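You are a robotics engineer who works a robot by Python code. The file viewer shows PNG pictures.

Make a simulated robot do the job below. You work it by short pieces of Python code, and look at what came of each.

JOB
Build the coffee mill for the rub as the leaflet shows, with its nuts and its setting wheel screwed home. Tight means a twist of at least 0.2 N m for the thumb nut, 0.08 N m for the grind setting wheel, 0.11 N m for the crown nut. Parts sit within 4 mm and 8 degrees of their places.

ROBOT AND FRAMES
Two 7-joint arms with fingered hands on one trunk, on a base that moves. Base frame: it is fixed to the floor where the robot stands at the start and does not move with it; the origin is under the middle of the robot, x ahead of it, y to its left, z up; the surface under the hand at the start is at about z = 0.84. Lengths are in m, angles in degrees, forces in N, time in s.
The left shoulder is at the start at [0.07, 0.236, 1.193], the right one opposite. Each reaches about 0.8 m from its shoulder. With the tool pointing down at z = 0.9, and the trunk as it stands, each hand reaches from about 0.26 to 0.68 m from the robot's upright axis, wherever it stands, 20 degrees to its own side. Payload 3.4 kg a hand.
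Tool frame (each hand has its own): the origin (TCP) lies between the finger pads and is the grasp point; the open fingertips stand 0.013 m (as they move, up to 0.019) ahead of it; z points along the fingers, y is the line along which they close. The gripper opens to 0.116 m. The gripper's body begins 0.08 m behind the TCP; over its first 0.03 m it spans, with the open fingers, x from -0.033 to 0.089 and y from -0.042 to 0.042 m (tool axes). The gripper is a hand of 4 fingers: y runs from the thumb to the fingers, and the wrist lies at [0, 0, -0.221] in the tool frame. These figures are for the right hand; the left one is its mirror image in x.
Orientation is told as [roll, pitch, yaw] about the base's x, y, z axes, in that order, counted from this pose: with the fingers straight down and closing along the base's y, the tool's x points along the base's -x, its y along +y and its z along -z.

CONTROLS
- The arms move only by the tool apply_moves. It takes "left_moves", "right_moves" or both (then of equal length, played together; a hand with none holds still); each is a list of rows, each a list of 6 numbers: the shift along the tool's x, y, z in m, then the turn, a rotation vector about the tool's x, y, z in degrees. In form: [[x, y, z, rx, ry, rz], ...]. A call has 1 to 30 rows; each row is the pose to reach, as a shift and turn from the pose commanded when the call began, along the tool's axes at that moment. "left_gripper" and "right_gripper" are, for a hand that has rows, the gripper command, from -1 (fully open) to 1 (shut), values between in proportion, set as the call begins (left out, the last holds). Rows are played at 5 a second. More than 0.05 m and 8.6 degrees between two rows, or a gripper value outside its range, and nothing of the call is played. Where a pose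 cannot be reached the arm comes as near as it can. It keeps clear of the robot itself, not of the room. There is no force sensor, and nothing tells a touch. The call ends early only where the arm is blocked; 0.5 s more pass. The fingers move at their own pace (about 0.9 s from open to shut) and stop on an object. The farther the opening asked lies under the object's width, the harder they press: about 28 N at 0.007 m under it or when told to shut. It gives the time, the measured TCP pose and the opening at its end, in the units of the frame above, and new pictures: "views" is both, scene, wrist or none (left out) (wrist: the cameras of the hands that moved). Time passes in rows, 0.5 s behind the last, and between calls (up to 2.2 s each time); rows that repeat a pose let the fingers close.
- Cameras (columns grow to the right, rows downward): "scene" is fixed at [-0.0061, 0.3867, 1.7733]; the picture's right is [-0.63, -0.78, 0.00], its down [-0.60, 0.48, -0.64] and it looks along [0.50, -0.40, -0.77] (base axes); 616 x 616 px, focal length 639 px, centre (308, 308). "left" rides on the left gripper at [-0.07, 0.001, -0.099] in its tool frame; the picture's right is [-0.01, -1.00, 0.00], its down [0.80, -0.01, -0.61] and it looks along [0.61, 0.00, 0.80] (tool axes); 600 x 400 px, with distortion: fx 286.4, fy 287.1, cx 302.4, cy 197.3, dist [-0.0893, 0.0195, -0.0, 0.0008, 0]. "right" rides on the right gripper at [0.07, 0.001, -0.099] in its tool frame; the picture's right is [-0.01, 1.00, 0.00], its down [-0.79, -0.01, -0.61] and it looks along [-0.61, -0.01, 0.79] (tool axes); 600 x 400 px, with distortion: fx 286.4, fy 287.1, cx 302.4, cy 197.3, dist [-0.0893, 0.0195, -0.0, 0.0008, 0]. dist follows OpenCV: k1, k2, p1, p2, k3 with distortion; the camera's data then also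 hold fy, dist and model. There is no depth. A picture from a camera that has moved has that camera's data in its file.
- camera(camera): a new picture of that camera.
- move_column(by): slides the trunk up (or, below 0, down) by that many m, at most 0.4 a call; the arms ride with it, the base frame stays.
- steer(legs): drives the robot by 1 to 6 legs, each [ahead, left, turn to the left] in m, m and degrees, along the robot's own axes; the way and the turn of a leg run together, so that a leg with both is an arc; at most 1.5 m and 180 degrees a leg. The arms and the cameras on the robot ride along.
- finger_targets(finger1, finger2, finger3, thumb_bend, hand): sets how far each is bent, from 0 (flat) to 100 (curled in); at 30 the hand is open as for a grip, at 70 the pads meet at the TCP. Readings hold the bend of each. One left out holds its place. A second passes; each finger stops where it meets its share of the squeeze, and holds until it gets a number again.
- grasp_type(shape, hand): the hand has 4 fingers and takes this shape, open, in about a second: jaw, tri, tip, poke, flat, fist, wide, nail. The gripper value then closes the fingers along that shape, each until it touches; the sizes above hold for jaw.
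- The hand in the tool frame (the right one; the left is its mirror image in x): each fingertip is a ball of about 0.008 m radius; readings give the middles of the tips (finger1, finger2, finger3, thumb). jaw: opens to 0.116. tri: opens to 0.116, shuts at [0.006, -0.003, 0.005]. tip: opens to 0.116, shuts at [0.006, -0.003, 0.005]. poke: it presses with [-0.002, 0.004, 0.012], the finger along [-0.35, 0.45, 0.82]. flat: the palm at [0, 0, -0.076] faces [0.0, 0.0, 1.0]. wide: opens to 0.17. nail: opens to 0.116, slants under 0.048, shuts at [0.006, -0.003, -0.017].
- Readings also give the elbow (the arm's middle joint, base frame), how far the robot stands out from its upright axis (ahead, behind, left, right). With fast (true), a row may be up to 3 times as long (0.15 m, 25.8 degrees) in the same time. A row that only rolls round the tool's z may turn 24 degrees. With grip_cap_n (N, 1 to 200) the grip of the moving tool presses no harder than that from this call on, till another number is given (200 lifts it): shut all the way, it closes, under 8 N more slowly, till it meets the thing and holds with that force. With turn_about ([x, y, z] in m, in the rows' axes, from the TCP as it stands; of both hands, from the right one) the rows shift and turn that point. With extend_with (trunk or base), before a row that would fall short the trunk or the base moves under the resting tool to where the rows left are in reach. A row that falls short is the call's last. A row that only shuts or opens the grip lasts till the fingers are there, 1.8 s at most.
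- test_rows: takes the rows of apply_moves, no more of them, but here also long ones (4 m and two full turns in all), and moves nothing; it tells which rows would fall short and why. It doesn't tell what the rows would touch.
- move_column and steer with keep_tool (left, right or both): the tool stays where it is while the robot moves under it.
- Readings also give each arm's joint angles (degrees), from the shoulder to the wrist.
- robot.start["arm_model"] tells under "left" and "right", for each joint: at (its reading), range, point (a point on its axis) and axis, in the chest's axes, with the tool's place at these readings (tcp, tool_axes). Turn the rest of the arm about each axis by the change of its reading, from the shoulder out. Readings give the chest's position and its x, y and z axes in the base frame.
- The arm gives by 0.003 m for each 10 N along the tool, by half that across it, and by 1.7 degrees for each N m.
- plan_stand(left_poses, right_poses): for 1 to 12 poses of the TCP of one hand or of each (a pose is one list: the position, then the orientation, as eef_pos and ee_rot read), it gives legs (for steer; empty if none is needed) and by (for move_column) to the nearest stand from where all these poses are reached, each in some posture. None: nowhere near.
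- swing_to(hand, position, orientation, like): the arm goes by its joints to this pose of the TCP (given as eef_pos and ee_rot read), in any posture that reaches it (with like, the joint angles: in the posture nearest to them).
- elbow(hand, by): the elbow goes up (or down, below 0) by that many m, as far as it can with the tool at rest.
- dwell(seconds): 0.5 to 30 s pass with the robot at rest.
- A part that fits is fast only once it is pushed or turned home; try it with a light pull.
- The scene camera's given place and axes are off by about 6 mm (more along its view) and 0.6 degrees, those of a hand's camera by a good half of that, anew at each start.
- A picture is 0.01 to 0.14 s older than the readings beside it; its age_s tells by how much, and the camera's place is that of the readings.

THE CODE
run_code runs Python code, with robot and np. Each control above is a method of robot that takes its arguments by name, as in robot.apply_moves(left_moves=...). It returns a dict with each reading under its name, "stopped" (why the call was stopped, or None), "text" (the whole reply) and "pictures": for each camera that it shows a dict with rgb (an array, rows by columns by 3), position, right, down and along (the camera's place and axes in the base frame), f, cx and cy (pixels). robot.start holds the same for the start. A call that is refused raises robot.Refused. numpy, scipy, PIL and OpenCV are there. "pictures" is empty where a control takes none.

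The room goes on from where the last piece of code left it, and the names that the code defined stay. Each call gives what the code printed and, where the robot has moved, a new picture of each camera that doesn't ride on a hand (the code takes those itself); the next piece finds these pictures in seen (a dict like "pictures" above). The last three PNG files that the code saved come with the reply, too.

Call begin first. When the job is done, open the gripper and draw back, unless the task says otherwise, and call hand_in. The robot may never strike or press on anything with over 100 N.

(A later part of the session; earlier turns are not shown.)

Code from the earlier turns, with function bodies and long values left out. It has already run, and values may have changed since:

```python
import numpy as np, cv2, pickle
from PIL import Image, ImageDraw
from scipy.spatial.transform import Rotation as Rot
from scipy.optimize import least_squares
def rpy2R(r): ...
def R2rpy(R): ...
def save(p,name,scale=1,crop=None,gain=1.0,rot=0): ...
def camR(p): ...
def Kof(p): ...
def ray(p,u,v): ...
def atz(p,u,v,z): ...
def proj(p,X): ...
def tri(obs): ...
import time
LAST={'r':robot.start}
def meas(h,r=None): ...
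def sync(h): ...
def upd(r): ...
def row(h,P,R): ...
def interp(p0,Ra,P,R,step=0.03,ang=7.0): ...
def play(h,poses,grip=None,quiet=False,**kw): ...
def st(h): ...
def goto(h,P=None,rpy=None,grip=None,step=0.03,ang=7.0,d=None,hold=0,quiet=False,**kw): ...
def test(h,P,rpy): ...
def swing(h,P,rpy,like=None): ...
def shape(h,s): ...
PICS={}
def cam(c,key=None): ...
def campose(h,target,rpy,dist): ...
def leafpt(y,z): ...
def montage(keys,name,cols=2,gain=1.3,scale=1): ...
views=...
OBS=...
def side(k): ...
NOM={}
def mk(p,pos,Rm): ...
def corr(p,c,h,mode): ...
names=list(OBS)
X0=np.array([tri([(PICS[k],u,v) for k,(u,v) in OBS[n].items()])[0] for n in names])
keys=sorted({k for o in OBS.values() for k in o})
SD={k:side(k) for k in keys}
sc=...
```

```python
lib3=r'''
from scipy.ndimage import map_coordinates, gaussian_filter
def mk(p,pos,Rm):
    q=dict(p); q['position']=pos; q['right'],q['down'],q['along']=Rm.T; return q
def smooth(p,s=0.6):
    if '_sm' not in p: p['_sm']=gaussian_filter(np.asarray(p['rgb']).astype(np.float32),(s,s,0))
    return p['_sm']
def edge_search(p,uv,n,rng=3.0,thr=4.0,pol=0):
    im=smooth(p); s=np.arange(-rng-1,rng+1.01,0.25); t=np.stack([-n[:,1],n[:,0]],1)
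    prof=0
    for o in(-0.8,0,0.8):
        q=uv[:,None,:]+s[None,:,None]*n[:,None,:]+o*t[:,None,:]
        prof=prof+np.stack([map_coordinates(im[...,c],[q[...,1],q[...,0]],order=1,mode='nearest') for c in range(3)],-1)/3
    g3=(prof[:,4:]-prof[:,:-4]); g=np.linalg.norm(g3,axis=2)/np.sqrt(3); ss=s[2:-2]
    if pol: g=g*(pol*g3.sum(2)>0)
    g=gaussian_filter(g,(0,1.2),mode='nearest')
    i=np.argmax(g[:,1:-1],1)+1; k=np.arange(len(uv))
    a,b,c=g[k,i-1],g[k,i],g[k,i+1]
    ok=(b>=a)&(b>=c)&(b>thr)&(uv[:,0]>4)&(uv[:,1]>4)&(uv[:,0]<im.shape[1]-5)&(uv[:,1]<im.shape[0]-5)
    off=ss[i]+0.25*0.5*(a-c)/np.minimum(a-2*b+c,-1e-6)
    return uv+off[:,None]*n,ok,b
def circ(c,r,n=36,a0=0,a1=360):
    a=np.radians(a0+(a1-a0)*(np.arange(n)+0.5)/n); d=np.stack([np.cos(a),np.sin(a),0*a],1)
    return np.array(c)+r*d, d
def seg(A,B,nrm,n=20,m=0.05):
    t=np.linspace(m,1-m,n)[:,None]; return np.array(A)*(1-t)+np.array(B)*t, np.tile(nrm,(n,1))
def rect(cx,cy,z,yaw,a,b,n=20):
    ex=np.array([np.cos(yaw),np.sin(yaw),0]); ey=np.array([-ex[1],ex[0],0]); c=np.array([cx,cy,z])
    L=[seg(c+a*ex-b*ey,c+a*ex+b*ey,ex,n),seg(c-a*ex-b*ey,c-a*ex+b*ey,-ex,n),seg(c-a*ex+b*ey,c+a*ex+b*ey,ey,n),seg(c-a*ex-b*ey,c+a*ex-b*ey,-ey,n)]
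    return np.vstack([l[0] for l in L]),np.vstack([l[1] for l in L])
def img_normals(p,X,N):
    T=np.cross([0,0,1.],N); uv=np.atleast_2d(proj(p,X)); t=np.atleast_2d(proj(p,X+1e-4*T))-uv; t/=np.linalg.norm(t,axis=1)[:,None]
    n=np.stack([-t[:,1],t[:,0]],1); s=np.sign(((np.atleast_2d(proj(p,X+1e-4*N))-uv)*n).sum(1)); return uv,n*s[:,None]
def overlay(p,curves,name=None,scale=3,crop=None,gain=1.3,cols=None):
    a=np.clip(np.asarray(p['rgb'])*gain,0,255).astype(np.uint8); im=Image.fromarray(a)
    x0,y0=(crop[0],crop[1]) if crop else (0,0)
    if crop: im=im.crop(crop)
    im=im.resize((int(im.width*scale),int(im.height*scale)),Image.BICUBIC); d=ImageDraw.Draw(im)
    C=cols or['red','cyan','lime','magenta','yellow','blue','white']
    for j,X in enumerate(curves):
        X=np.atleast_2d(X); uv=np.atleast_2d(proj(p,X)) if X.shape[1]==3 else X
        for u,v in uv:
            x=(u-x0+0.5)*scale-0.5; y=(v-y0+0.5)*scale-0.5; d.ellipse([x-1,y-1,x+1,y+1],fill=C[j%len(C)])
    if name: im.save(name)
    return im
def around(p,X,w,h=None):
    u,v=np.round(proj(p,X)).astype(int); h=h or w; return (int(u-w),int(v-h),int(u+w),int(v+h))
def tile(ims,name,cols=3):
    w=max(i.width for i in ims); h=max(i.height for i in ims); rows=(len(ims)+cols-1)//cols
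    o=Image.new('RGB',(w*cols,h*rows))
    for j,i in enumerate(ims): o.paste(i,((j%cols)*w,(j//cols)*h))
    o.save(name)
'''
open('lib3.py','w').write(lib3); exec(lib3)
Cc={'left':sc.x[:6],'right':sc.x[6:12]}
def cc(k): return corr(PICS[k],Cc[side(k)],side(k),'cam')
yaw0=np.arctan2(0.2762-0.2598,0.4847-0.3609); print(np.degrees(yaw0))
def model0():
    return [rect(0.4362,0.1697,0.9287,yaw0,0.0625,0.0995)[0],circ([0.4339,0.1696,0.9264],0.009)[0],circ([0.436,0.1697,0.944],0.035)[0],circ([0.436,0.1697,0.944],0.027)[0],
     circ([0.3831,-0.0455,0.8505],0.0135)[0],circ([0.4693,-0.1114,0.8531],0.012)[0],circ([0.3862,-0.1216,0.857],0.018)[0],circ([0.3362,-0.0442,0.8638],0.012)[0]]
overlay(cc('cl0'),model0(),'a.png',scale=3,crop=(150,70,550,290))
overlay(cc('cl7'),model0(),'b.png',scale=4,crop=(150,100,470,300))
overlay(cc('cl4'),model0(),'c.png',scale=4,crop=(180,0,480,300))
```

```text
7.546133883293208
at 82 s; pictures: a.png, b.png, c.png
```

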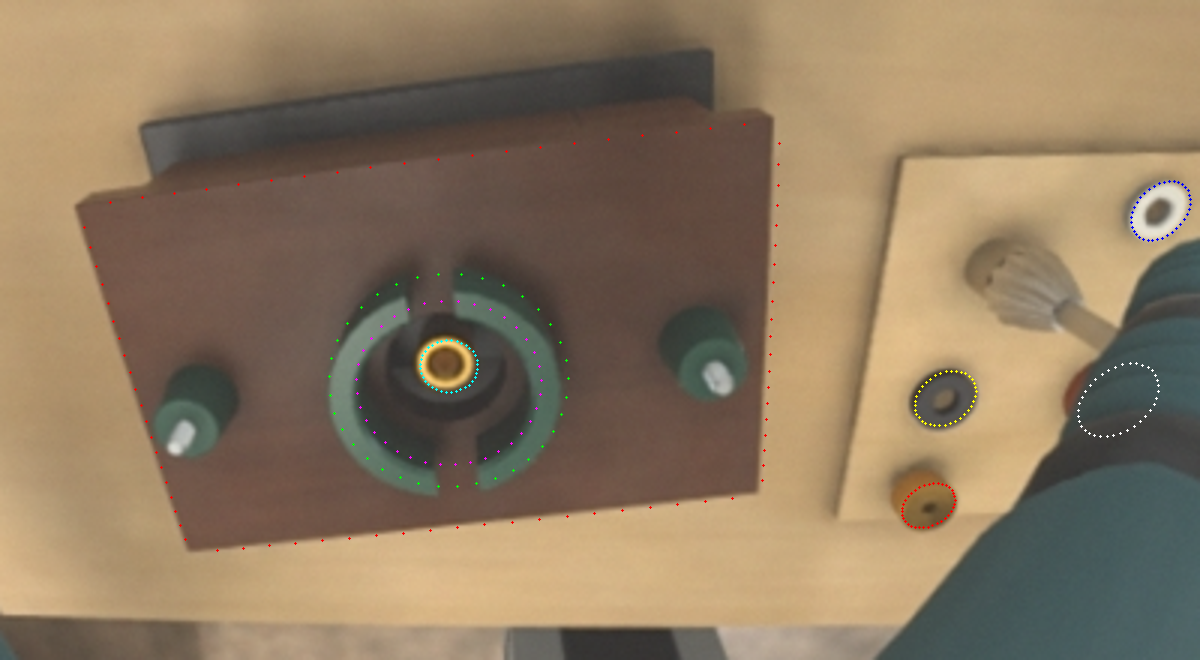

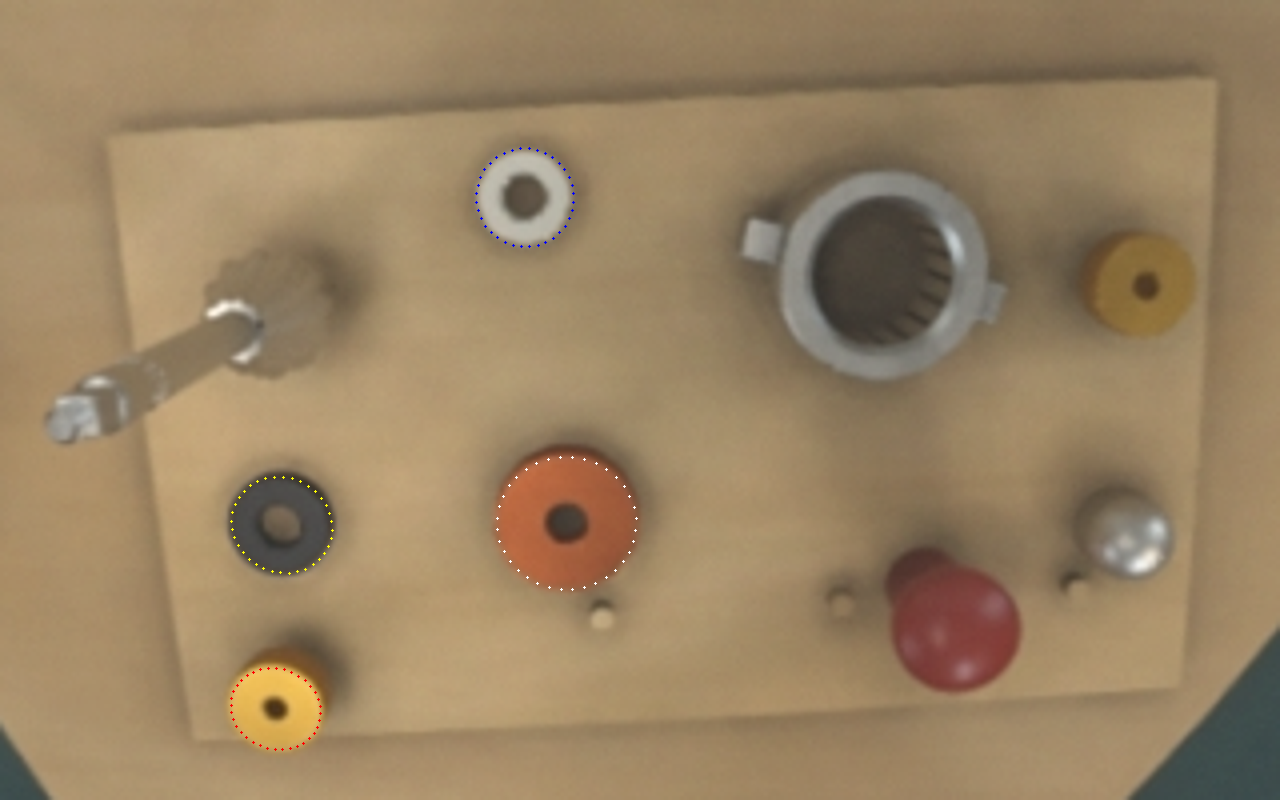

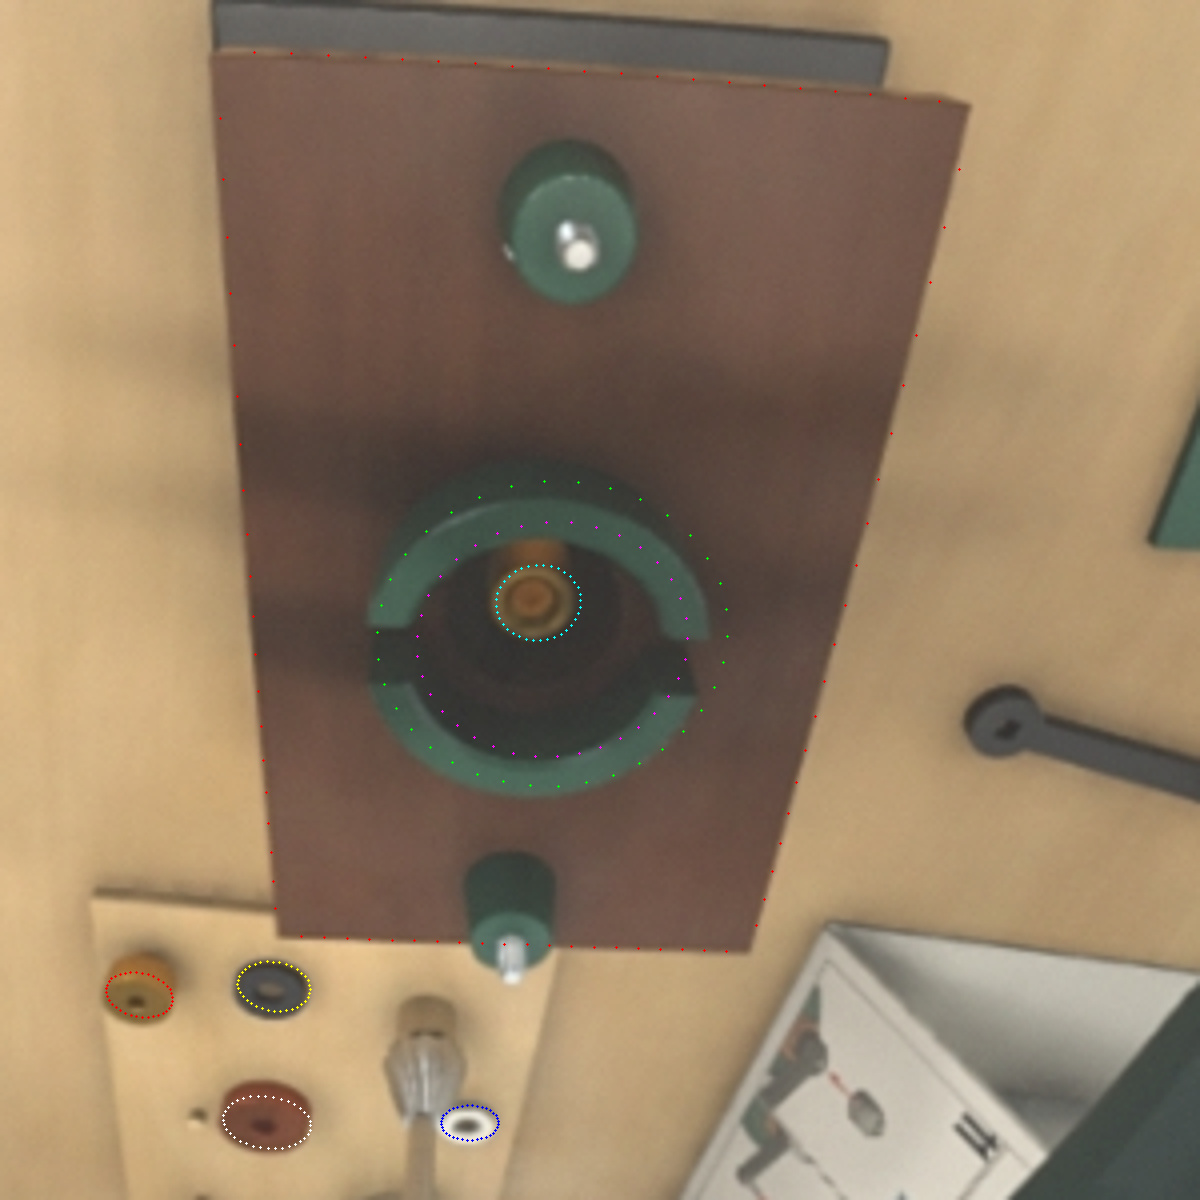

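```python
keys=['m1','h1','h2']+['cl%d'%i for i in range(8)]+['t1']+['cr%d'%i for i in range(8)]
SD={k:side(k) for k in keys}
MASK={}
for h in('left','right'):
    A=np.array([PICS[k]['rgb'] for k in keys if SD[k]==h]).astype(float)
    mx=np.percentile(A[...,0]-A[...,2],85,axis=0)
    MASK[h]=cv2.dilate((mx<18).astype(np.uint8),np.ones((15,15),np.uint8))>0
PR={ 'mill':np.array([0.4362,0.1700,0.9287,yaw0,0.0625,0.0995]),
 'bush':np.array([0.4339,0.1700,0.9264,0.009]),
 'seat':np.array([0.434,0.170,0.948,0.034,0.026]),
 'bw':np.array([0.3831,-0.0455,0.8505,0.014]),'ww':np.array([0.4693,-0.1114,0.8531,0.012]),
 'ow':np.array([0.3862,-0.1216,0.857,0.0182]),'n1':np.array([0.3362,-0.0442,0.8638,0.012]),'n2':np.array([0.4505,-0.2643,0.866,0.012])}
print(tri([(cc('h2'),478/2,497/2),(cc('h1'),487/2,492/2),(cc('m1'),463/2,67/2),(cc('cl4'),468,136)]))
print(tri([(cc('h2'),617/2,478/2),(cc('h1'),616/2,474/2),(cc('m1'),578/2,47/2),(cc('cl1'),139,117)]))
print(tri([(cc('h2'),396/2,85/2),(cc('h1'),447/2,162/2)]),tri([(cc('h2'),552/2,58/2),(cc('h1'),563/2,145/2)]))
print('crank',tri([(cc('h2'),753/2,509/2),(cc('h1'),744/2,503/2),(cc('cl3'),428,71),(cc('cl2'),139,134),(cc('cl4'),430,180)]))
print('table', atz(cc('m1'),107,10,0.838),atz(cc('m1'),116,220,0.838),atz(cc('cl0'),150,275,0.838),atz(cc('cl0'),410,279,0.838),atz(cc('cl7'),250,338,0.838))
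print(tri([(cc('cl0'),150,275),(cc('cl1'),294,321),(cc('cl2'),433,257),(cc('cl3'),21,87),(cc('cr1'),571,91),(cc('cr2'),445,291),(cc('cr3'),285,357)]))
```

```text
(array([0.6044, 0.2279, 0.8761]), [[15.3, 18.8], [13.3, 7.3], [9.6, -11.7], [26.6, -32.1]])
(array([0.6109, 0.1902, 0.879 ]), [[-10.6, 23.2], [-10.6, 9.3], [-11.5, -9.6], [1.9, -39.3]])
(array([0.7918, 0.2741, 0.8488]), [[0.8, 0.2], [-0.6, -0.2]]) (array([0.8028, 0.2091, 0.8466]), [[0.7, 0.1], [-0.5, -0.0]])
crank (array([0.6025, 0.1139, 0.8453]), [[-0.5, 0.3], [-1.0, 1.2], [0.3, 0.1], [-1.0, -1.4], [0.9, 0.0]])
table [0.6397 0.3959 0.838 ] [0.3876 0.3985 0.838 ] [0.2442 0.4003 0.838 ] [ 0.2408 -0.0044  0.838 ] [ 0.2385 -0.0691  0.838 ]
(array([0.2449, 0.3979, 0.8392]), [[1.0, 0.3], [1.9, 0.6], [-1.6, -1.0], [-1.3, -1.9], [-0.2, 0.3], [0.5, -0.6], [-1.4, 1.2]])
at 82 s; pictures: none, as the robot has not moved
```

```python
b1=tri([(cc('h2'),478/2,497/2),(cc('h1'),487/2,492/2),(cc('m1'),463/2,67/2),(cc('cl4'),488,77),(cc('cl1'),139,117)]); print(b1)
b2=tri([(cc('h2'),617/2,478/2),(cc('h1'),616/2,474/2),(cc('m1'),578/2,47/2),(cc('cl4'),468,136),(cc('cl1'),157,67)]); print(b2)
b3=np.array([0.7918,0.2741,0.848]); b4=np.array([0.8028,0.2091,0.847])
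c=(b1[0]+b2[0]+b3+b4)/4; e=(b3+b4-b1[0]-b2[0])/2
PR['bridge']=np.array([c[0],c[1],0.844,np.arctan2(e[1],e[0]),np.linalg.norm(e)/2,0.032]); print(PR['bridge'])
PR['hub']=np.array([0.6025,0.1139,0.846,0.0115])
PR['table']=np.array([0.2449+0.3,0.3979-0.4,0.839,-0.006,0.3,0.4])
def prim(n,q):
    if n in('mill','bridge'): 
        X,N=rect(*q); m=np.ones(len(X),bool)
        if n=='bridge': m[40:]=np.abs((X[40:,:2]-q[:2])@[np.cos(q[3]),np.sin(q[3])])>0.06
        return X,N,m,False
    if n=='table':
        X,N=rect(*q,n=40); m=np.zeros(len(X),bool); m[40:120]=True; return X,N,m,False
    if n=='seat':
        X,N=circ(q[:3],q[3],48); X2,N2=circ(q[:3],q[4],48); m=np.abs(N@[np.cos(yaw0),np.sin(yaw0),0])<0.9
        return np.vstack([X,X2]),np.vstack([N,-N2]),np.r_[m,m],True
    X,N=circ(q[:3],q[3],24); return X,N,np.ones(24,bool),n in('bush','ww')
pn=list(PR); idx=np.cumsum([0]+[len(PR[n]) for n in pn])
def unpack(x):
    C={'left':x[:6],'right':x[6:12]}; V=x[12:12+6*len(keys)].reshape(-1,6); q=x[12+6*len(keys):]
    return C,V,{n:q[idx[i]:idx[i+1]] for i,n in enumerate(pn)}
def view(k,C,v,mode):
    q=corr(PICS[k],C[SD[k]],SD[k],mode); tp=PICS[k]['tool'][0]; dR=Rot.from_rotvec(v[3:]).as_matrix()
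    return mk(q,tp+v[:3]+dR@(q['position']-tp),dR@camR(q))
def collect(x,mode,rng):
    C,V,Q=unpack(x); D=[]
    for j,k in enumerate(keys):
        p=view(k,C,V[j],mode); smooth(PICS[k]); p['_sm']=PICS[k]['_sm']
        for n in pn:
            X,N,m,allv=prim(n,Q[n]); m=m.copy()
            cz=(X-p['position'])@camR(p); m&=(cz[:,2]>0.05)&(np.hypot(cz[:,0],cz[:,1])<1.35*cz[:,2])
            if not allv: m&=((p['position']-X)*N).sum(1)<0.01
            if not m.any(): continue
            I=np.where(m)[0]; uv,nn=img_normals(p,X[I],N[I]); e,ok,b=edge_search(p,uv,nn,rng)
            ui=np.clip(np.round(uv).astype(int),0,[599,399]); ok&=~MASK[SD[k]][ui[:,1],ui[:,0]]
            if ok.sum()>2: D.append((j,n,I[ok],e[ok],nn[ok]))
    return D
def solveBA(x,D,mode,sp,sr):
    def res(x):
        C,V,Q=unpack(x); Ps=[view(k,C,V[j],mode) for j,k in enumerate(keys)]; XX={n:prim(n,Q[n])[0] for n in pn}
        r=np.concatenate([((proj(Ps[j],XX[n][I])-e)*nn).sum(1) for j,n,I,e,nn in D])/0.3
        r=np.sign(r)*np.sqrt(np.log1p(r*r))*0.6
        return np.r_[r,(V[:,:3]/sp).ravel(),(V[:,3:]/np.radians(sr)).ravel(),(Q['table'][4:]-[0.3,0.4])*1e4]
    s=least_squares(res,x,x_scale=1e-3,max_nfev=12); return s
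x=np.r_[sc.x[:12],np.zeros(6*len(keys)),np.concatenate([PR[n] for n in pn])]
t0=time.time()
for rng in(3,2):
    D=collect(x,'cam',rng); s=solveBA(x,D,'cam',0.001,0.15); x=s.x; print(time.time()-t0,s.cost,len(s.fun))
C,V,Q=unpack(x)
for h in C: print(h,C[h][:3]*1000,np.degrees(C[h][3:]))
for j,k in enumerate(keys):
    p=PICS[k]; tp,tR=p['tool']; dd=tp+tR@NOM[SD[k]][0]-p['position']
    print(k,np.round(V[j,:3]*1000,2),np.round(np.degrees(V[j,3:]),2),'tool-cam',np.round(dd*1000,2))
for n in Q: print(n,Q[n])
```

```text
(array([0.6076, 0.2465, 0.8411]), [[1.6, -0.7], [0.6, 2.0], [-0.6, -0.4], [0.7, -1.3], [-1.1, -0.5]])
(array([0.6174, 0.1805, 0.8447]), [[-0.4, 1.3], [-1.1, 1.7], [-0.8, -0.6], [-0.7, -0.7], [-1.4, -4.2]])
[0.7049 0.2275 0.844  0.1509 0.0935 0.032 ]
39.14767384529114 347.66663672031086 3585
78.10678005218506 290.2260082642469 3626
left [ 1.1359 -0.1005 -0.0539] [-0.328   0.3445  0.0534]
right [0.3342 0.0955 1.4725] [0.0378 0.1641 0.084 ]
m1 [0.   0.69 0.02] [0.   0.05 0.04] tool-cam [ 0.03  0.34 -0.59]
h1 [-0.1   0.56  0.19] [0.02 0.08 0.03] tool-cam [-0.22  1.28 -1.16]
h2 [ 0.11 -0.26 -0.11] [-0.   -0.06 -0.07] tool-cam [-0.29 -0.25  0.33]
cl0 [-0.38 -1.    1.03] [ 0.01 -0.03 -0.  ] tool-cam [-0.95 -2.08  0.41]
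cl1 [ 0.23  0.5  -0.53] [-0.05 -0.03  0.07] tool-cam [-0.6   1.01  0.16]
cl2 [-0.16 -0.38 -0.16] [-0.04 -0.07 -0.02] tool-cam [ 0.76 -1.66 -1.51]
cl3 [0.48 0.48 0.36] [-0.07 -0.09 -0.04] tool-cam [0.2  0.61 0.56]
cl4 [ 0.81 -0.09 -0.53] [-0.03 -0.03  0.11] tool-cam [0.89 1.29 0.17]
cl5 [-0.36 -0.21 -0.66] [ 0.11 -0.06 -0.07] tool-cam [-1.12 -0.19  0.04]
cl6 [-0.65 -0.26 -0.78] [0.06 0.08 0.01] tool-cam [-0.82  0.17 -1.09]
cl7 [-0.48 -0.34  0.9 ] [0.04 0.03 0.01] tool-cam [-0.9  -1.18  1.31]
t1 [ 0.3   0.13 -0.17] [ 0.01 -0.02  0.05] tool-cam [-0.25  0.33 -0.63]
cr0 [ 0.46  0.34 -0.3 ] [-0.07  0.09 -0.09] tool-cam [-0.71 -0.65 -0.15]
cr1 [0.2  0.49 0.21] [ 0.06 -0.09  0.  ] tool-cam [ 0.6  -0.05  0.91]
cr2 [-0.65 -0.21  0.21] [-0.07 -0.08  0.04] tool-cam [-0.31  0.05  0.76]
cr3 [ 0.18 -0.49 -0.52] [-0.1   0.01  0.03] tool-cam [-0.92 -0.38 -0.61]
cr4 [0.55 0.23 0.29] [0.03 0.05 0.01] tool-cam [0.24 1.12 1.02]
cr5 [-0.39  0.41  0.6 ] [-0.01  0.04  0.01] tool-cam [-2.14  0.65  1.06]
cr6 [-0.61 -0.11  0.21] [-0.03  0.03 -0.04] tool-cam [-1.86  1.58 -0.34]
cr7 [ 0.46 -0.46 -0.26] [-0.03  0.02 -0.01] tool-cam [ 0.16 -0.19 -0.46]
mill [0.4368 0.1701 0.9294 0.1355 0.0629 0.0999]
bush [0.4339 0.1697 0.9261 0.0088]
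seat [0.4339 0.1696 0.9496 0.0337 0.0259]
bw [ 0.383  -0.0453  0.8542  0.0138]
ww [ 0.4691 -0.1115  0.8546  0.0113]
ow [ 0.386  -0.1219  0.8584  0.0187]
n1 [ 0.3364 -0.0445  0.8666  0.0126]
n2 [ 0.4498 -0.2649  0.8662  0.0129]
bridge [0.7072 0.2258 0.8452 0.1551 0.0945 0.037 ]
hub [0.6038 0.1137 0.8477 0.012 ]
table [ 0.5423 -0.0008  0.8391 -0.0063  0.3     0.4   ]
at 82 s; pictures: none, as the robot has not moved
```

```python
def corr(p,c,h,mode):
    pos,Rm=np.array(p['position']),camR(p)
    tp,tR=p['tool']; pos2,Rm2=tp+tR@NOM[h][0],tR@NOM[h][1]
    if mode=='tool': pos,Rm=pos2,Rm2
    if mode=='avg': pos,Rm=(pos+pos2)/2,Rot.from_matrix([Rm,Rm2]).mean().as_matrix()
    return mk(p,pos+Rm@c[:3],Rm@Rot.from_rotvec(c[3:]).as_matrix())
for h,sg in(('left',-1),('right',1)): print(NOM[h][0])
x[12:12+6*len(keys)]=0
s=solveBA(x,D,'avg',0.0004,0.06); x=s.x; print(s.cost)
C,V,Q=unpack(x); CAL={h:C[h].copy() for h in C}; MOD={n:Q[n].copy() for n in Q}
for h in C: print(h,C[h][:3]*1000,np.degrees(C[h][3:]))
print(np.std(V[:,:3],0)*1000,np.degrees(np.std(V[:,3:],0)))
for n in Q: print(n,Q[n])
VW={k:view(k,CAL,V[j],'avg') for j,k in enumerate(keys)}
# camera in tool frame, calibrated
HE={h:(NOM[h][0]+NOM[h][1]@CAL[h][:3],NOM[h][1]@Rot.from_rotvec(CAL[h][3:]).as_matrix()) for h in CAL}
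print(HE)
pickle.dump((NOM,CAL,MOD,HE),open('cal.pkl','wb'))
def look(h,key=None):
    p=cam(h,key); q=corr(p,CAL[h],h,'avg'); Rt=camR(q)@HE[h][1].T
    q['T']=(q['position']-Rt@HE[h][0],Rt); q['h']=h
    if key: VW[key]=q
    return q
def intool(q):
    return mk(q,HE[q['h']][0],HE[q['h']][1])
ims=[]
for s_ in('tri','tip','nail','jaw'):
    r=shape('left',s_); print(s_)
    for g in(-1,0,0.3,0.6,1):
        r=goto('left',grip=g,quiet=True,hold=1); print(' ',g,r['left_grip_width'],r['left_bend'],r['left_fingertips'])
        if g in(0.3,0.6): ims.append(Image.fromarray(np.asarray(cam('left')['rgb'])))
tile(ims,'a.png',2)
```

```text
[-0.0704  0.0005 -0.0987]
[ 0.0699  0.0007 -0.0982]
315.2901486822006
left [ 1.1285 -0.3521  0.7568] [-0.3246  0.3408  0.0737]
right [ 0.5545 -0.4301  2.3222] [0.0241 0.1671 0.097 ]
[0.3091 0.2514 0.3363] [0.0284 0.0353 0.0355]
mill [0.4368 0.1701 0.9286 0.1349 0.0628 0.0998]
bush [0.4339 0.1697 0.9253 0.0088]
seat [0.4339 0.1696 0.9488 0.0337 0.0259]
bw [ 0.3828 -0.0453  0.8533  0.0138]
ww [ 0.4689 -0.1115  0.8537  0.0113]
ow [ 0.3858 -0.1219  0.8574  0.0187]
n1 [ 0.3363 -0.0445  0.8656  0.0127]
n2 [ 0.4496 -0.2649  0.8654  0.0129]
bridge [0.7069 0.2262 0.8451 0.1559 0.0942 0.0364]
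hub [0.6038 0.1137 0.8469 0.012 ]
table [ 0.5422 -0.0007  0.8382 -0.0068  0.3     0.4   ]
{'left': (array([-0.0703, -0.0006, -0.0979]), array([[-0.0115,  0.7913,  0.6113],
       [-0.9999, -0.0056, -0.0115],
       [-0.0057, -0.6113,  0.7913]])), 'right': (array([ 0.0688,  0.0013, -0.0961]), array([[-0.0087, -0.7952, -0.6063],
       [ 1.    , -0.0085, -0.0031],
       [-0.0026, -0.6063,  0.7952]]))}
tri
  -1 0.1158 [30.0, 30.0, 30.0, 30.0] [[-0.0192, 0.0653, 0.0044], [0.019, 0.0659, 0.0051], [0.0198, -0.0663, 0.0055], [-0.0193, -0.0661, 0.0048]]
  0 0.0569 [50.0, 50.0, 50.0, 50.0] [[-0.019, 0.0364, 0.0052], [0.02, 0.0363, 0.0051], [0.0192, -0.0362, 0.0054], [-0.0196, -0.0366, 0.0055]]
  0.3 0.04 [56.0, 56.0, 56.0, 56.0] [[-0.0193, 0.0279, 0.0048], [0.0195, 0.0276, 0.0049], [0.019, -0.0281, 0.0046], [-0.0193, -0.0279, 0.0053]]
  0.6 0.0219 [64.0, 64.0, 64.0, 62.0] [[-0.0187, 0.0164, 0.0036], [0.0193, 0.0174, 0.0037], [0.0189, -0.0165, 0.004], [-0.0194, -0.019, 0.0042]]
  1 0.0001 [71.0, 72.0, 72.0, 70.0] [[-0.0188, 0.0066, 0.0042], [0.0194, 0.0046, 0.003], [0.0188, -0.0049, 0.003], [-0.0191, -0.0027, 0.0026]]
tip
  -1 0.1155 [30.0, 30.0, 30.0, 30.0] [[-0.0194, 0.0661, 0.0044], [0.0192, 0.0658, 0.0052], [0.0192, -0.0659, 0.0047], [-0.0197, -0.0661, 0.0051]]
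  0 0.0577 [50.0, 50.0, 50.0, 51.0] [[-0.0188, 0.0366, 0.0055], [0.0184, 0.0368, 0.005], [0.0197, -0.037, 0.0051], [-0.0186, -0.0373, 0.0052]]
  0.3 0.0399 [56.0, 56.0, 56.0, 56.0] [[-0.0184, 0.0277, 0.0055], [0.0193, 0.0284, 0.0048], [0.0189, -0.0279, 0.006], [-0.0183, -0.0283, 0.0052]]
  0.6 0.0243 [63.0, 63.0, 63.0, 62.0] [[-0.0189, 0.0193, 0.0039], [0.0191, 0.0191, 0.0046], [0.0193, -0.0185, 0.0039], [-0.0189, -0.0189, 0.0033]]
  1 0.0 [72.0, 71.0, 72.0, 71.0] [[-0.0183, 0.0036, 0.0041], [0.0191, 0.0049, 0.0036], [0.0191, -0.0048, 0.0039], [-0.0191, -0.0044, 0.0045]]
nail
  -1 0.1153 [30.0, 30.0, 30.0, 30.0] [[-0.0187, 0.0651, 0.0052], [0.0192, 0.0661, 0.0058], [0.0191, -0.0652, 0.0044], [-0.0193, -0.0653, 0.0043]]
  0 0.0587 [51.0, 51.0, 51.0, 48.0] [[-0.0187, 0.0372, -0.0067], [0.0183, 0.0357, -0.0066], [0.0193, -0.0357, -0.0064], [-0.0193, -0.0359, -0.0068]]
  0.3 0.0399 [60.0, 60.0, 60.0, 48.0] [[-0.0185, 0.0259, -0.0156], [0.0196, 0.0265, -0.0168], [0.0192, -0.0258, -0.0156], [-0.0188, -0.0271, -0.0155]]
  0.6 0.0225 [68.0, 68.0, 68.0, 48.0] [[-0.0189, 0.0191, -0.0181], [0.0192, 0.019, -0.0174], [0.0187, -0.0185, -0.0181], [-0.018, -0.0189, -0.0183]]
  1 0.0 [77.0, 77.0, 77.0, 56.0] [[-0.0187, 0.0048, -0.018], [0.0191, 0.0039, -0.0172], [0.0187, -0.0042, -0.0189], [-0.0192, -0.0041, -0.0196]]
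jaw
  -1 0.116 [30.0, 30.0, 30.0, 30.0] [[-0.0186, 0.066, 0.0052], [0.0185, 0.066, 0.0052], [0.0189, -0.0656, 0.0048], [-0.0195, -0.0662, 0.0049]]
  0 0.0574 [50.0, 51.0, 50.0, 50.0] [[-0.0183, 0.0366, 0.0039], [0.0192, 0.0358, 0.005], [0.0192, -0.0365, 0.0051], [-0.0188, -0.0375, 0.0045]]
  0.3 0.0406 [56.0, 56.0, 56.0, 56.0] [[-0.019, 0.0283, 0.0053], [0.0188, 0.0285, 0.0049], [0.019, -0.0285, 0.0046], [-0.019, -0.0281, 0.0039]]
  0.6 0.0224 [63.0, 63.0, 63.0, 62.0] [[-0.0191, 0.0195, 0.0049], [0.0195, 0.019, 0.005], [0.0187, -0.0197, 0.0048], [-0.0194, -0.0198, 0.005]]
  1 0.0001 [72.0, 71.0, 72.0, 71.0] [[-0.019, 0.0038, 0.0053], [0.0188, 0.0048, 0.0034], [0.0182, -0.0039, 0.0057], [-0.0195, -0.0055, 0.0039]]
at 114 s; pictures: scene, a.png
```

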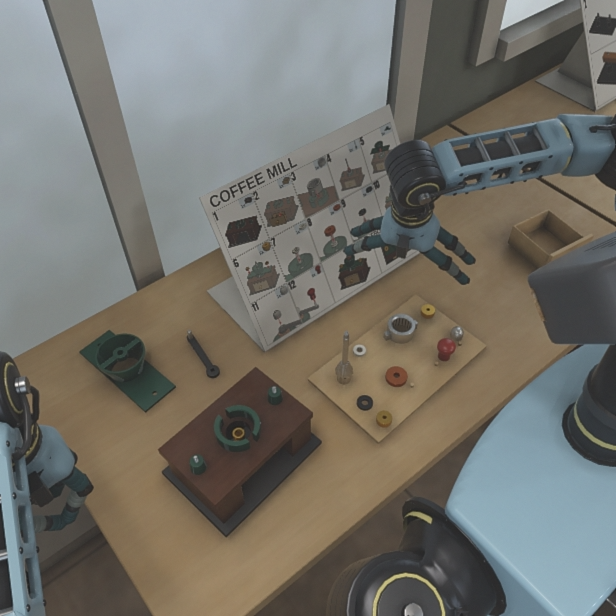

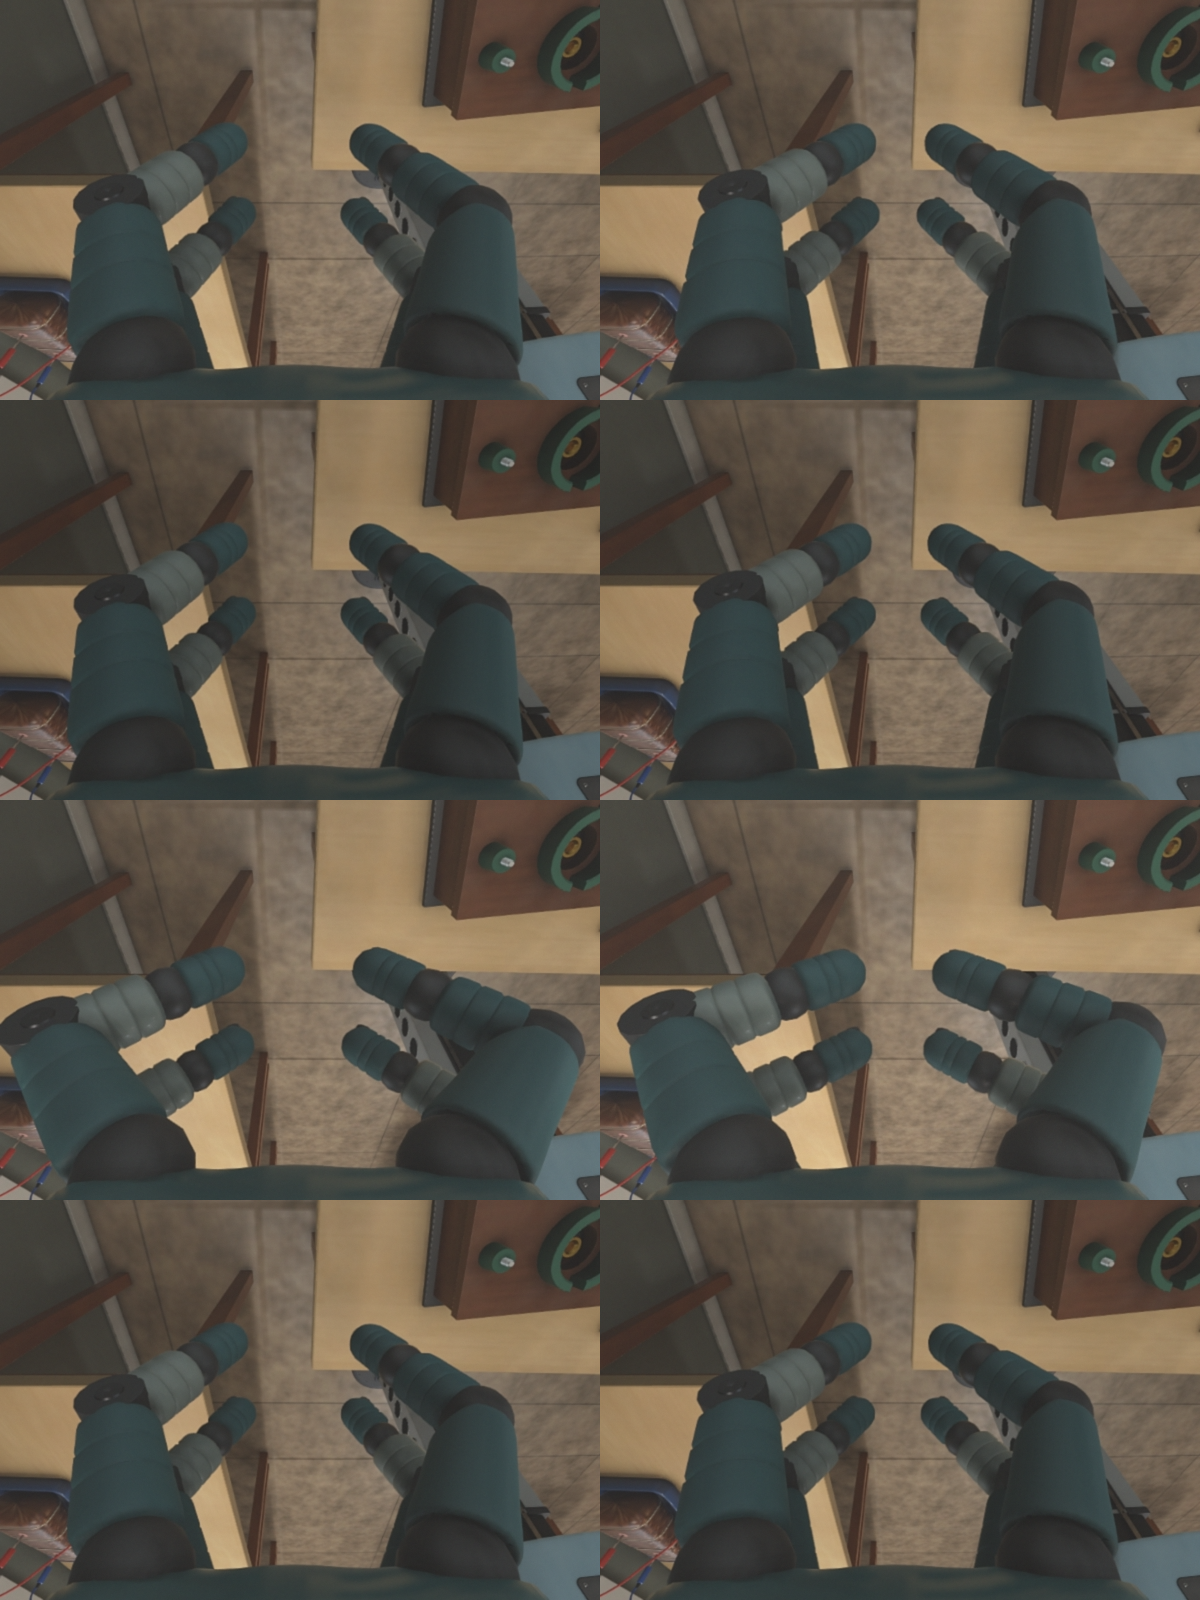

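```python
goto('right',[0.40,-0.35,1.06],[0,10,90],quiet=True)
views=[([0.41,-0.575,0.87],[0,15,170],0.26),([0.41,-0.575,0.87],[0,5,90],0.25),([0.40,-0.575,0.87],[0,-10,20],0.24)]
ims=[]
for i,(t,rpy,d) in enumerate(views):
    P=campose('right',t,rpy,d); print(P)
    goto('right',P,rpy,hold=2)
    if LAST.get('bad'): break
    p=look('right','dr%d'%i); save(p,'%s.png'%'abc'[i],3,crop=(100,30,500,330),gain=1.4)
```

```text
[ 0.4673 -0.5841  0.9957]
right t 119.9 pos [ 0.466  -0.5848  0.9961] rot [-0.1, 15.3, 170.0] dp_mm [-1.3 -0.7  0.4] drot [ 0.  -0.3  0. ] w 0.1689 q [102.9, 87.8, -99.9, 80.8, -90.8, 77.7, -86.9]
[ 0.411  -0.6486  0.9753]
right t 122.9 pos [ 0.4114 -0.6479  0.9753] rot [0.0, 5.0, 89.8] dp_mm [ 0.4  0.7 -0. ] drot [-0.   0.  -0.2] w 0.1689 q [96.9, 83.4, -96.8, 64.8, -94.0, 88.6, -18.5]
[ 0.3149 -0.6071  0.946 ]
right t 125.7 pos [ 0.3136 -0.6081  0.9456] rot [-0.1, -10.2, 20.1] dp_mm [-1.3 -1.  -0.4] drot [-0.  -0.2  0.1] w 0.1689 q [97.3, 111.9, -98.3, 93.9, -86.5, 80.4, 51.5]
at 126 s; pictures: scene, a.png, b.png, c.png
```

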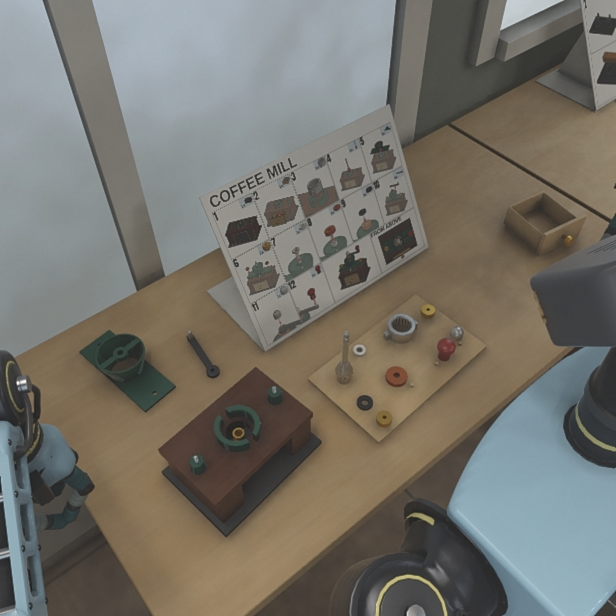

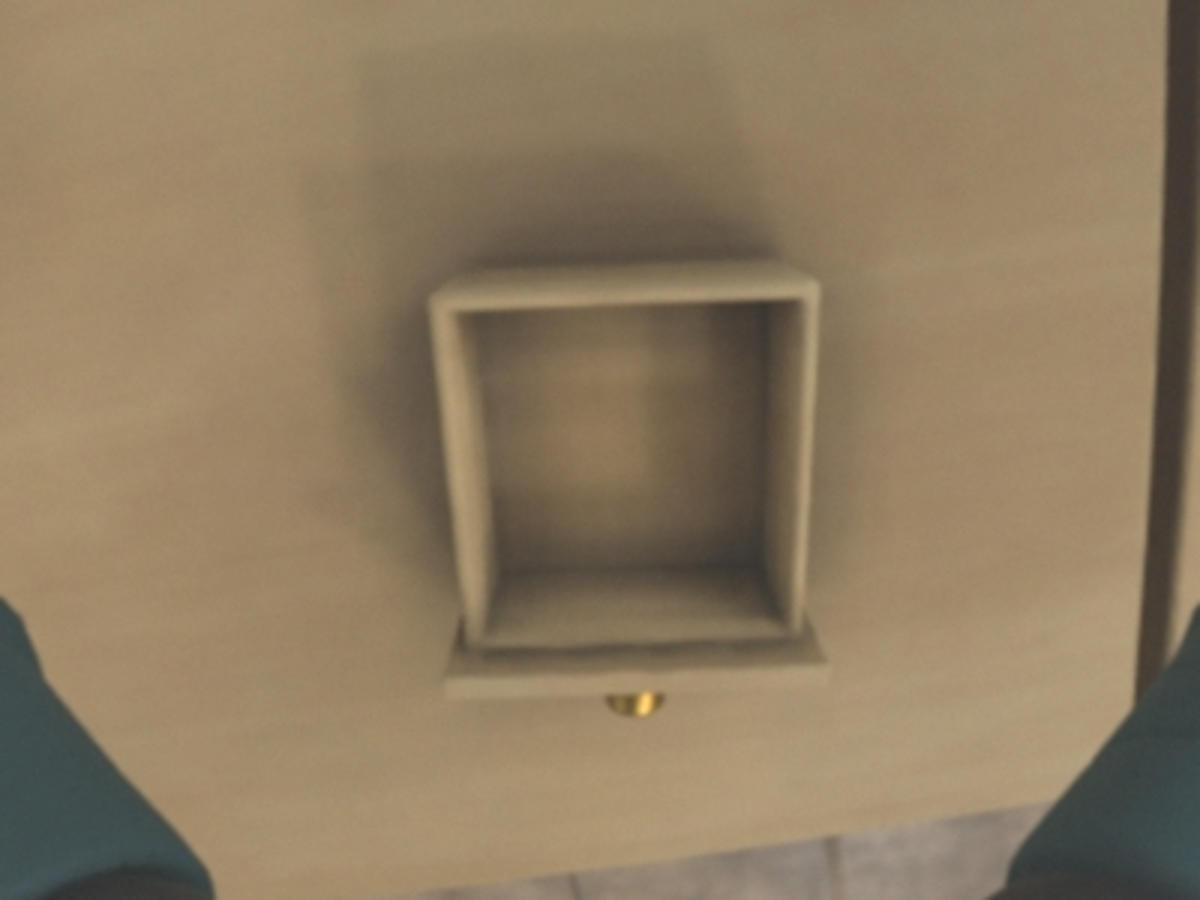

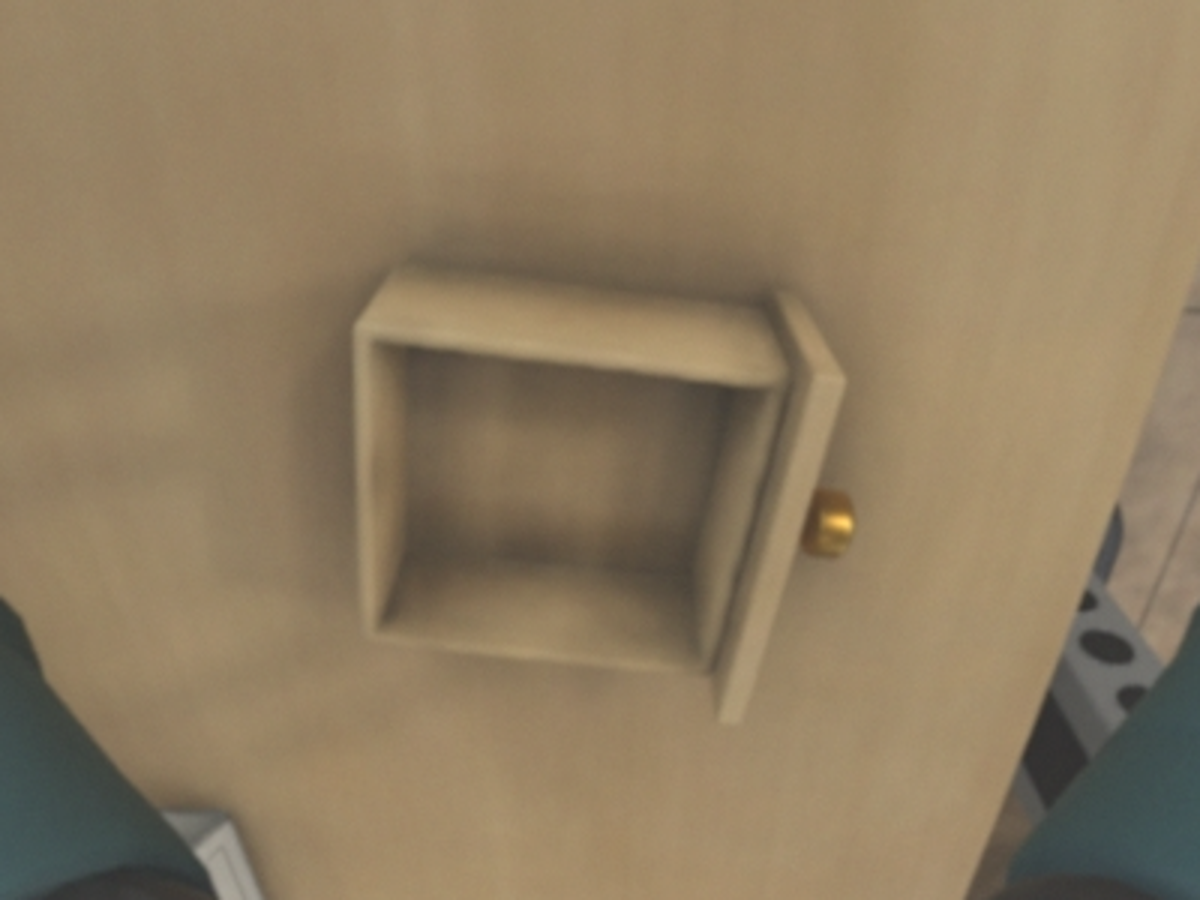

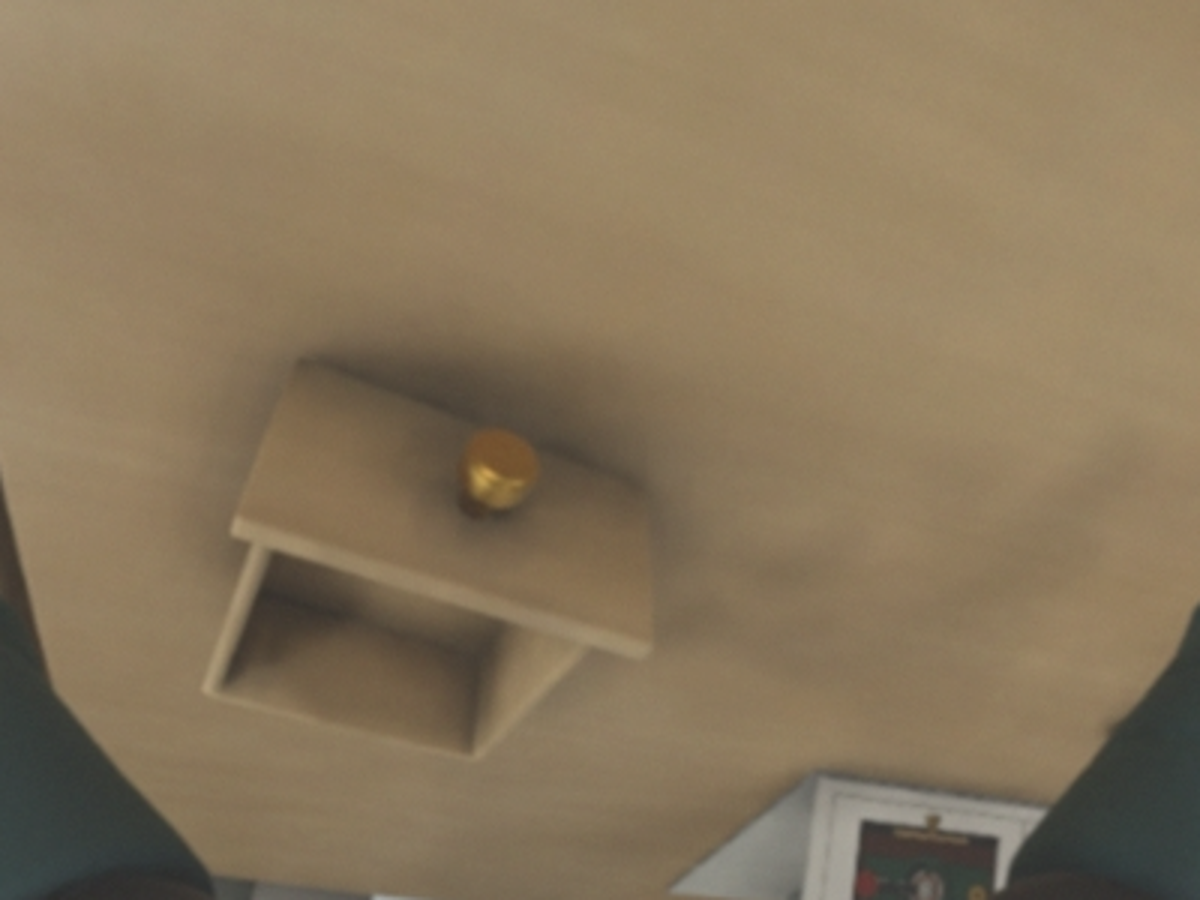

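```python
VW['d1']=corr(PICS['d1'],CAL['right'],'right','avg')
def px(u,v,crop,s): return ((u+0.5)/s-0.5+crop[0],(v+0.5)/s-0.5+crop[1])
cr=(100,30)
def T3(lst,cr=(0,0),s=1): 
    X,e=tri([(VW[k],*px(u,v,cr,s)) for k,u,v in lst]); return X,e
for n,l in {'back-left top':[('dr0',429,298),('dr1',369,637),('dr2',476,760)],
 'back-right top':[('dr0',821,283),('dr1',353,326),('dr2',203,692)],
 'front plate outer left top':[('dr0',445,696),('dr1',741,723),('dr2',652,645)],
 'front plate outer right top':[('dr0',829,680),('dr1',845,378),('dr2',236,517)],
 'front plate inner right top':[('dr0',829,661),('dr1',813,374),('dr2',231,535)],
 'front plate inner left top':[('dr0',445,678),('dr1',717,721),('dr2',644,660)],
 'front plate outer right bottom':[('dr1',793,290),('dr2',301,361)],
 'knob':[('dr1',833,523),('dr2',499,468)],
 }.items(): print(n,T3(l,cr,3))
save(PICS['cr1'],'a.png',4,crop=(170,70,450,300),gain=2.0)
save(PICS['cl5'],'b.png',4,crop=(170,20,450,280),gain=1.8)
```

```text
back-left top (array([ 0.4797, -0.5682,  0.9123]), [[30.9, 2.4], [-11.8, -2.9], [23.8, 6.0]])
back-right top (array([ 0.4659, -0.6517,  0.9078]), [[22.9, 4.5], [-6.8, -8.6], [25.4, 1.9]])
front plate outer left top (array([ 0.3866, -0.5491,  0.9241]), [[26.6, -1.1], [-12.3, -3.0], [29.0, 9.6]])
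front plate outer right top (array([ 0.3668, -0.6427,  0.9223]), [[22.2, 4.9], [-5.8, -5.4], [34.4, 3.3]])
front plate inner right top (array([ 0.3728, -0.6434,  0.9221]), [[22.5, 4.5], [-5.3, -5.2], [33.9, 3.0]])
front plate inner left top (array([ 0.3922, -0.5498,  0.9244]), [[25.8, -1.2], [-11.7, -2.6], [27.3, 8.7]])
front plate outer right bottom (array([ 0.3645, -0.6525,  0.8867]), [[4.9, -10.4], [9.5, 7.7]])
knob (array([ 0.3568, -0.6086,  0.9134]), [[3.9, -11.9], [9.8, 10.4]])
at 126 s; pictures: a.png, b.png
```

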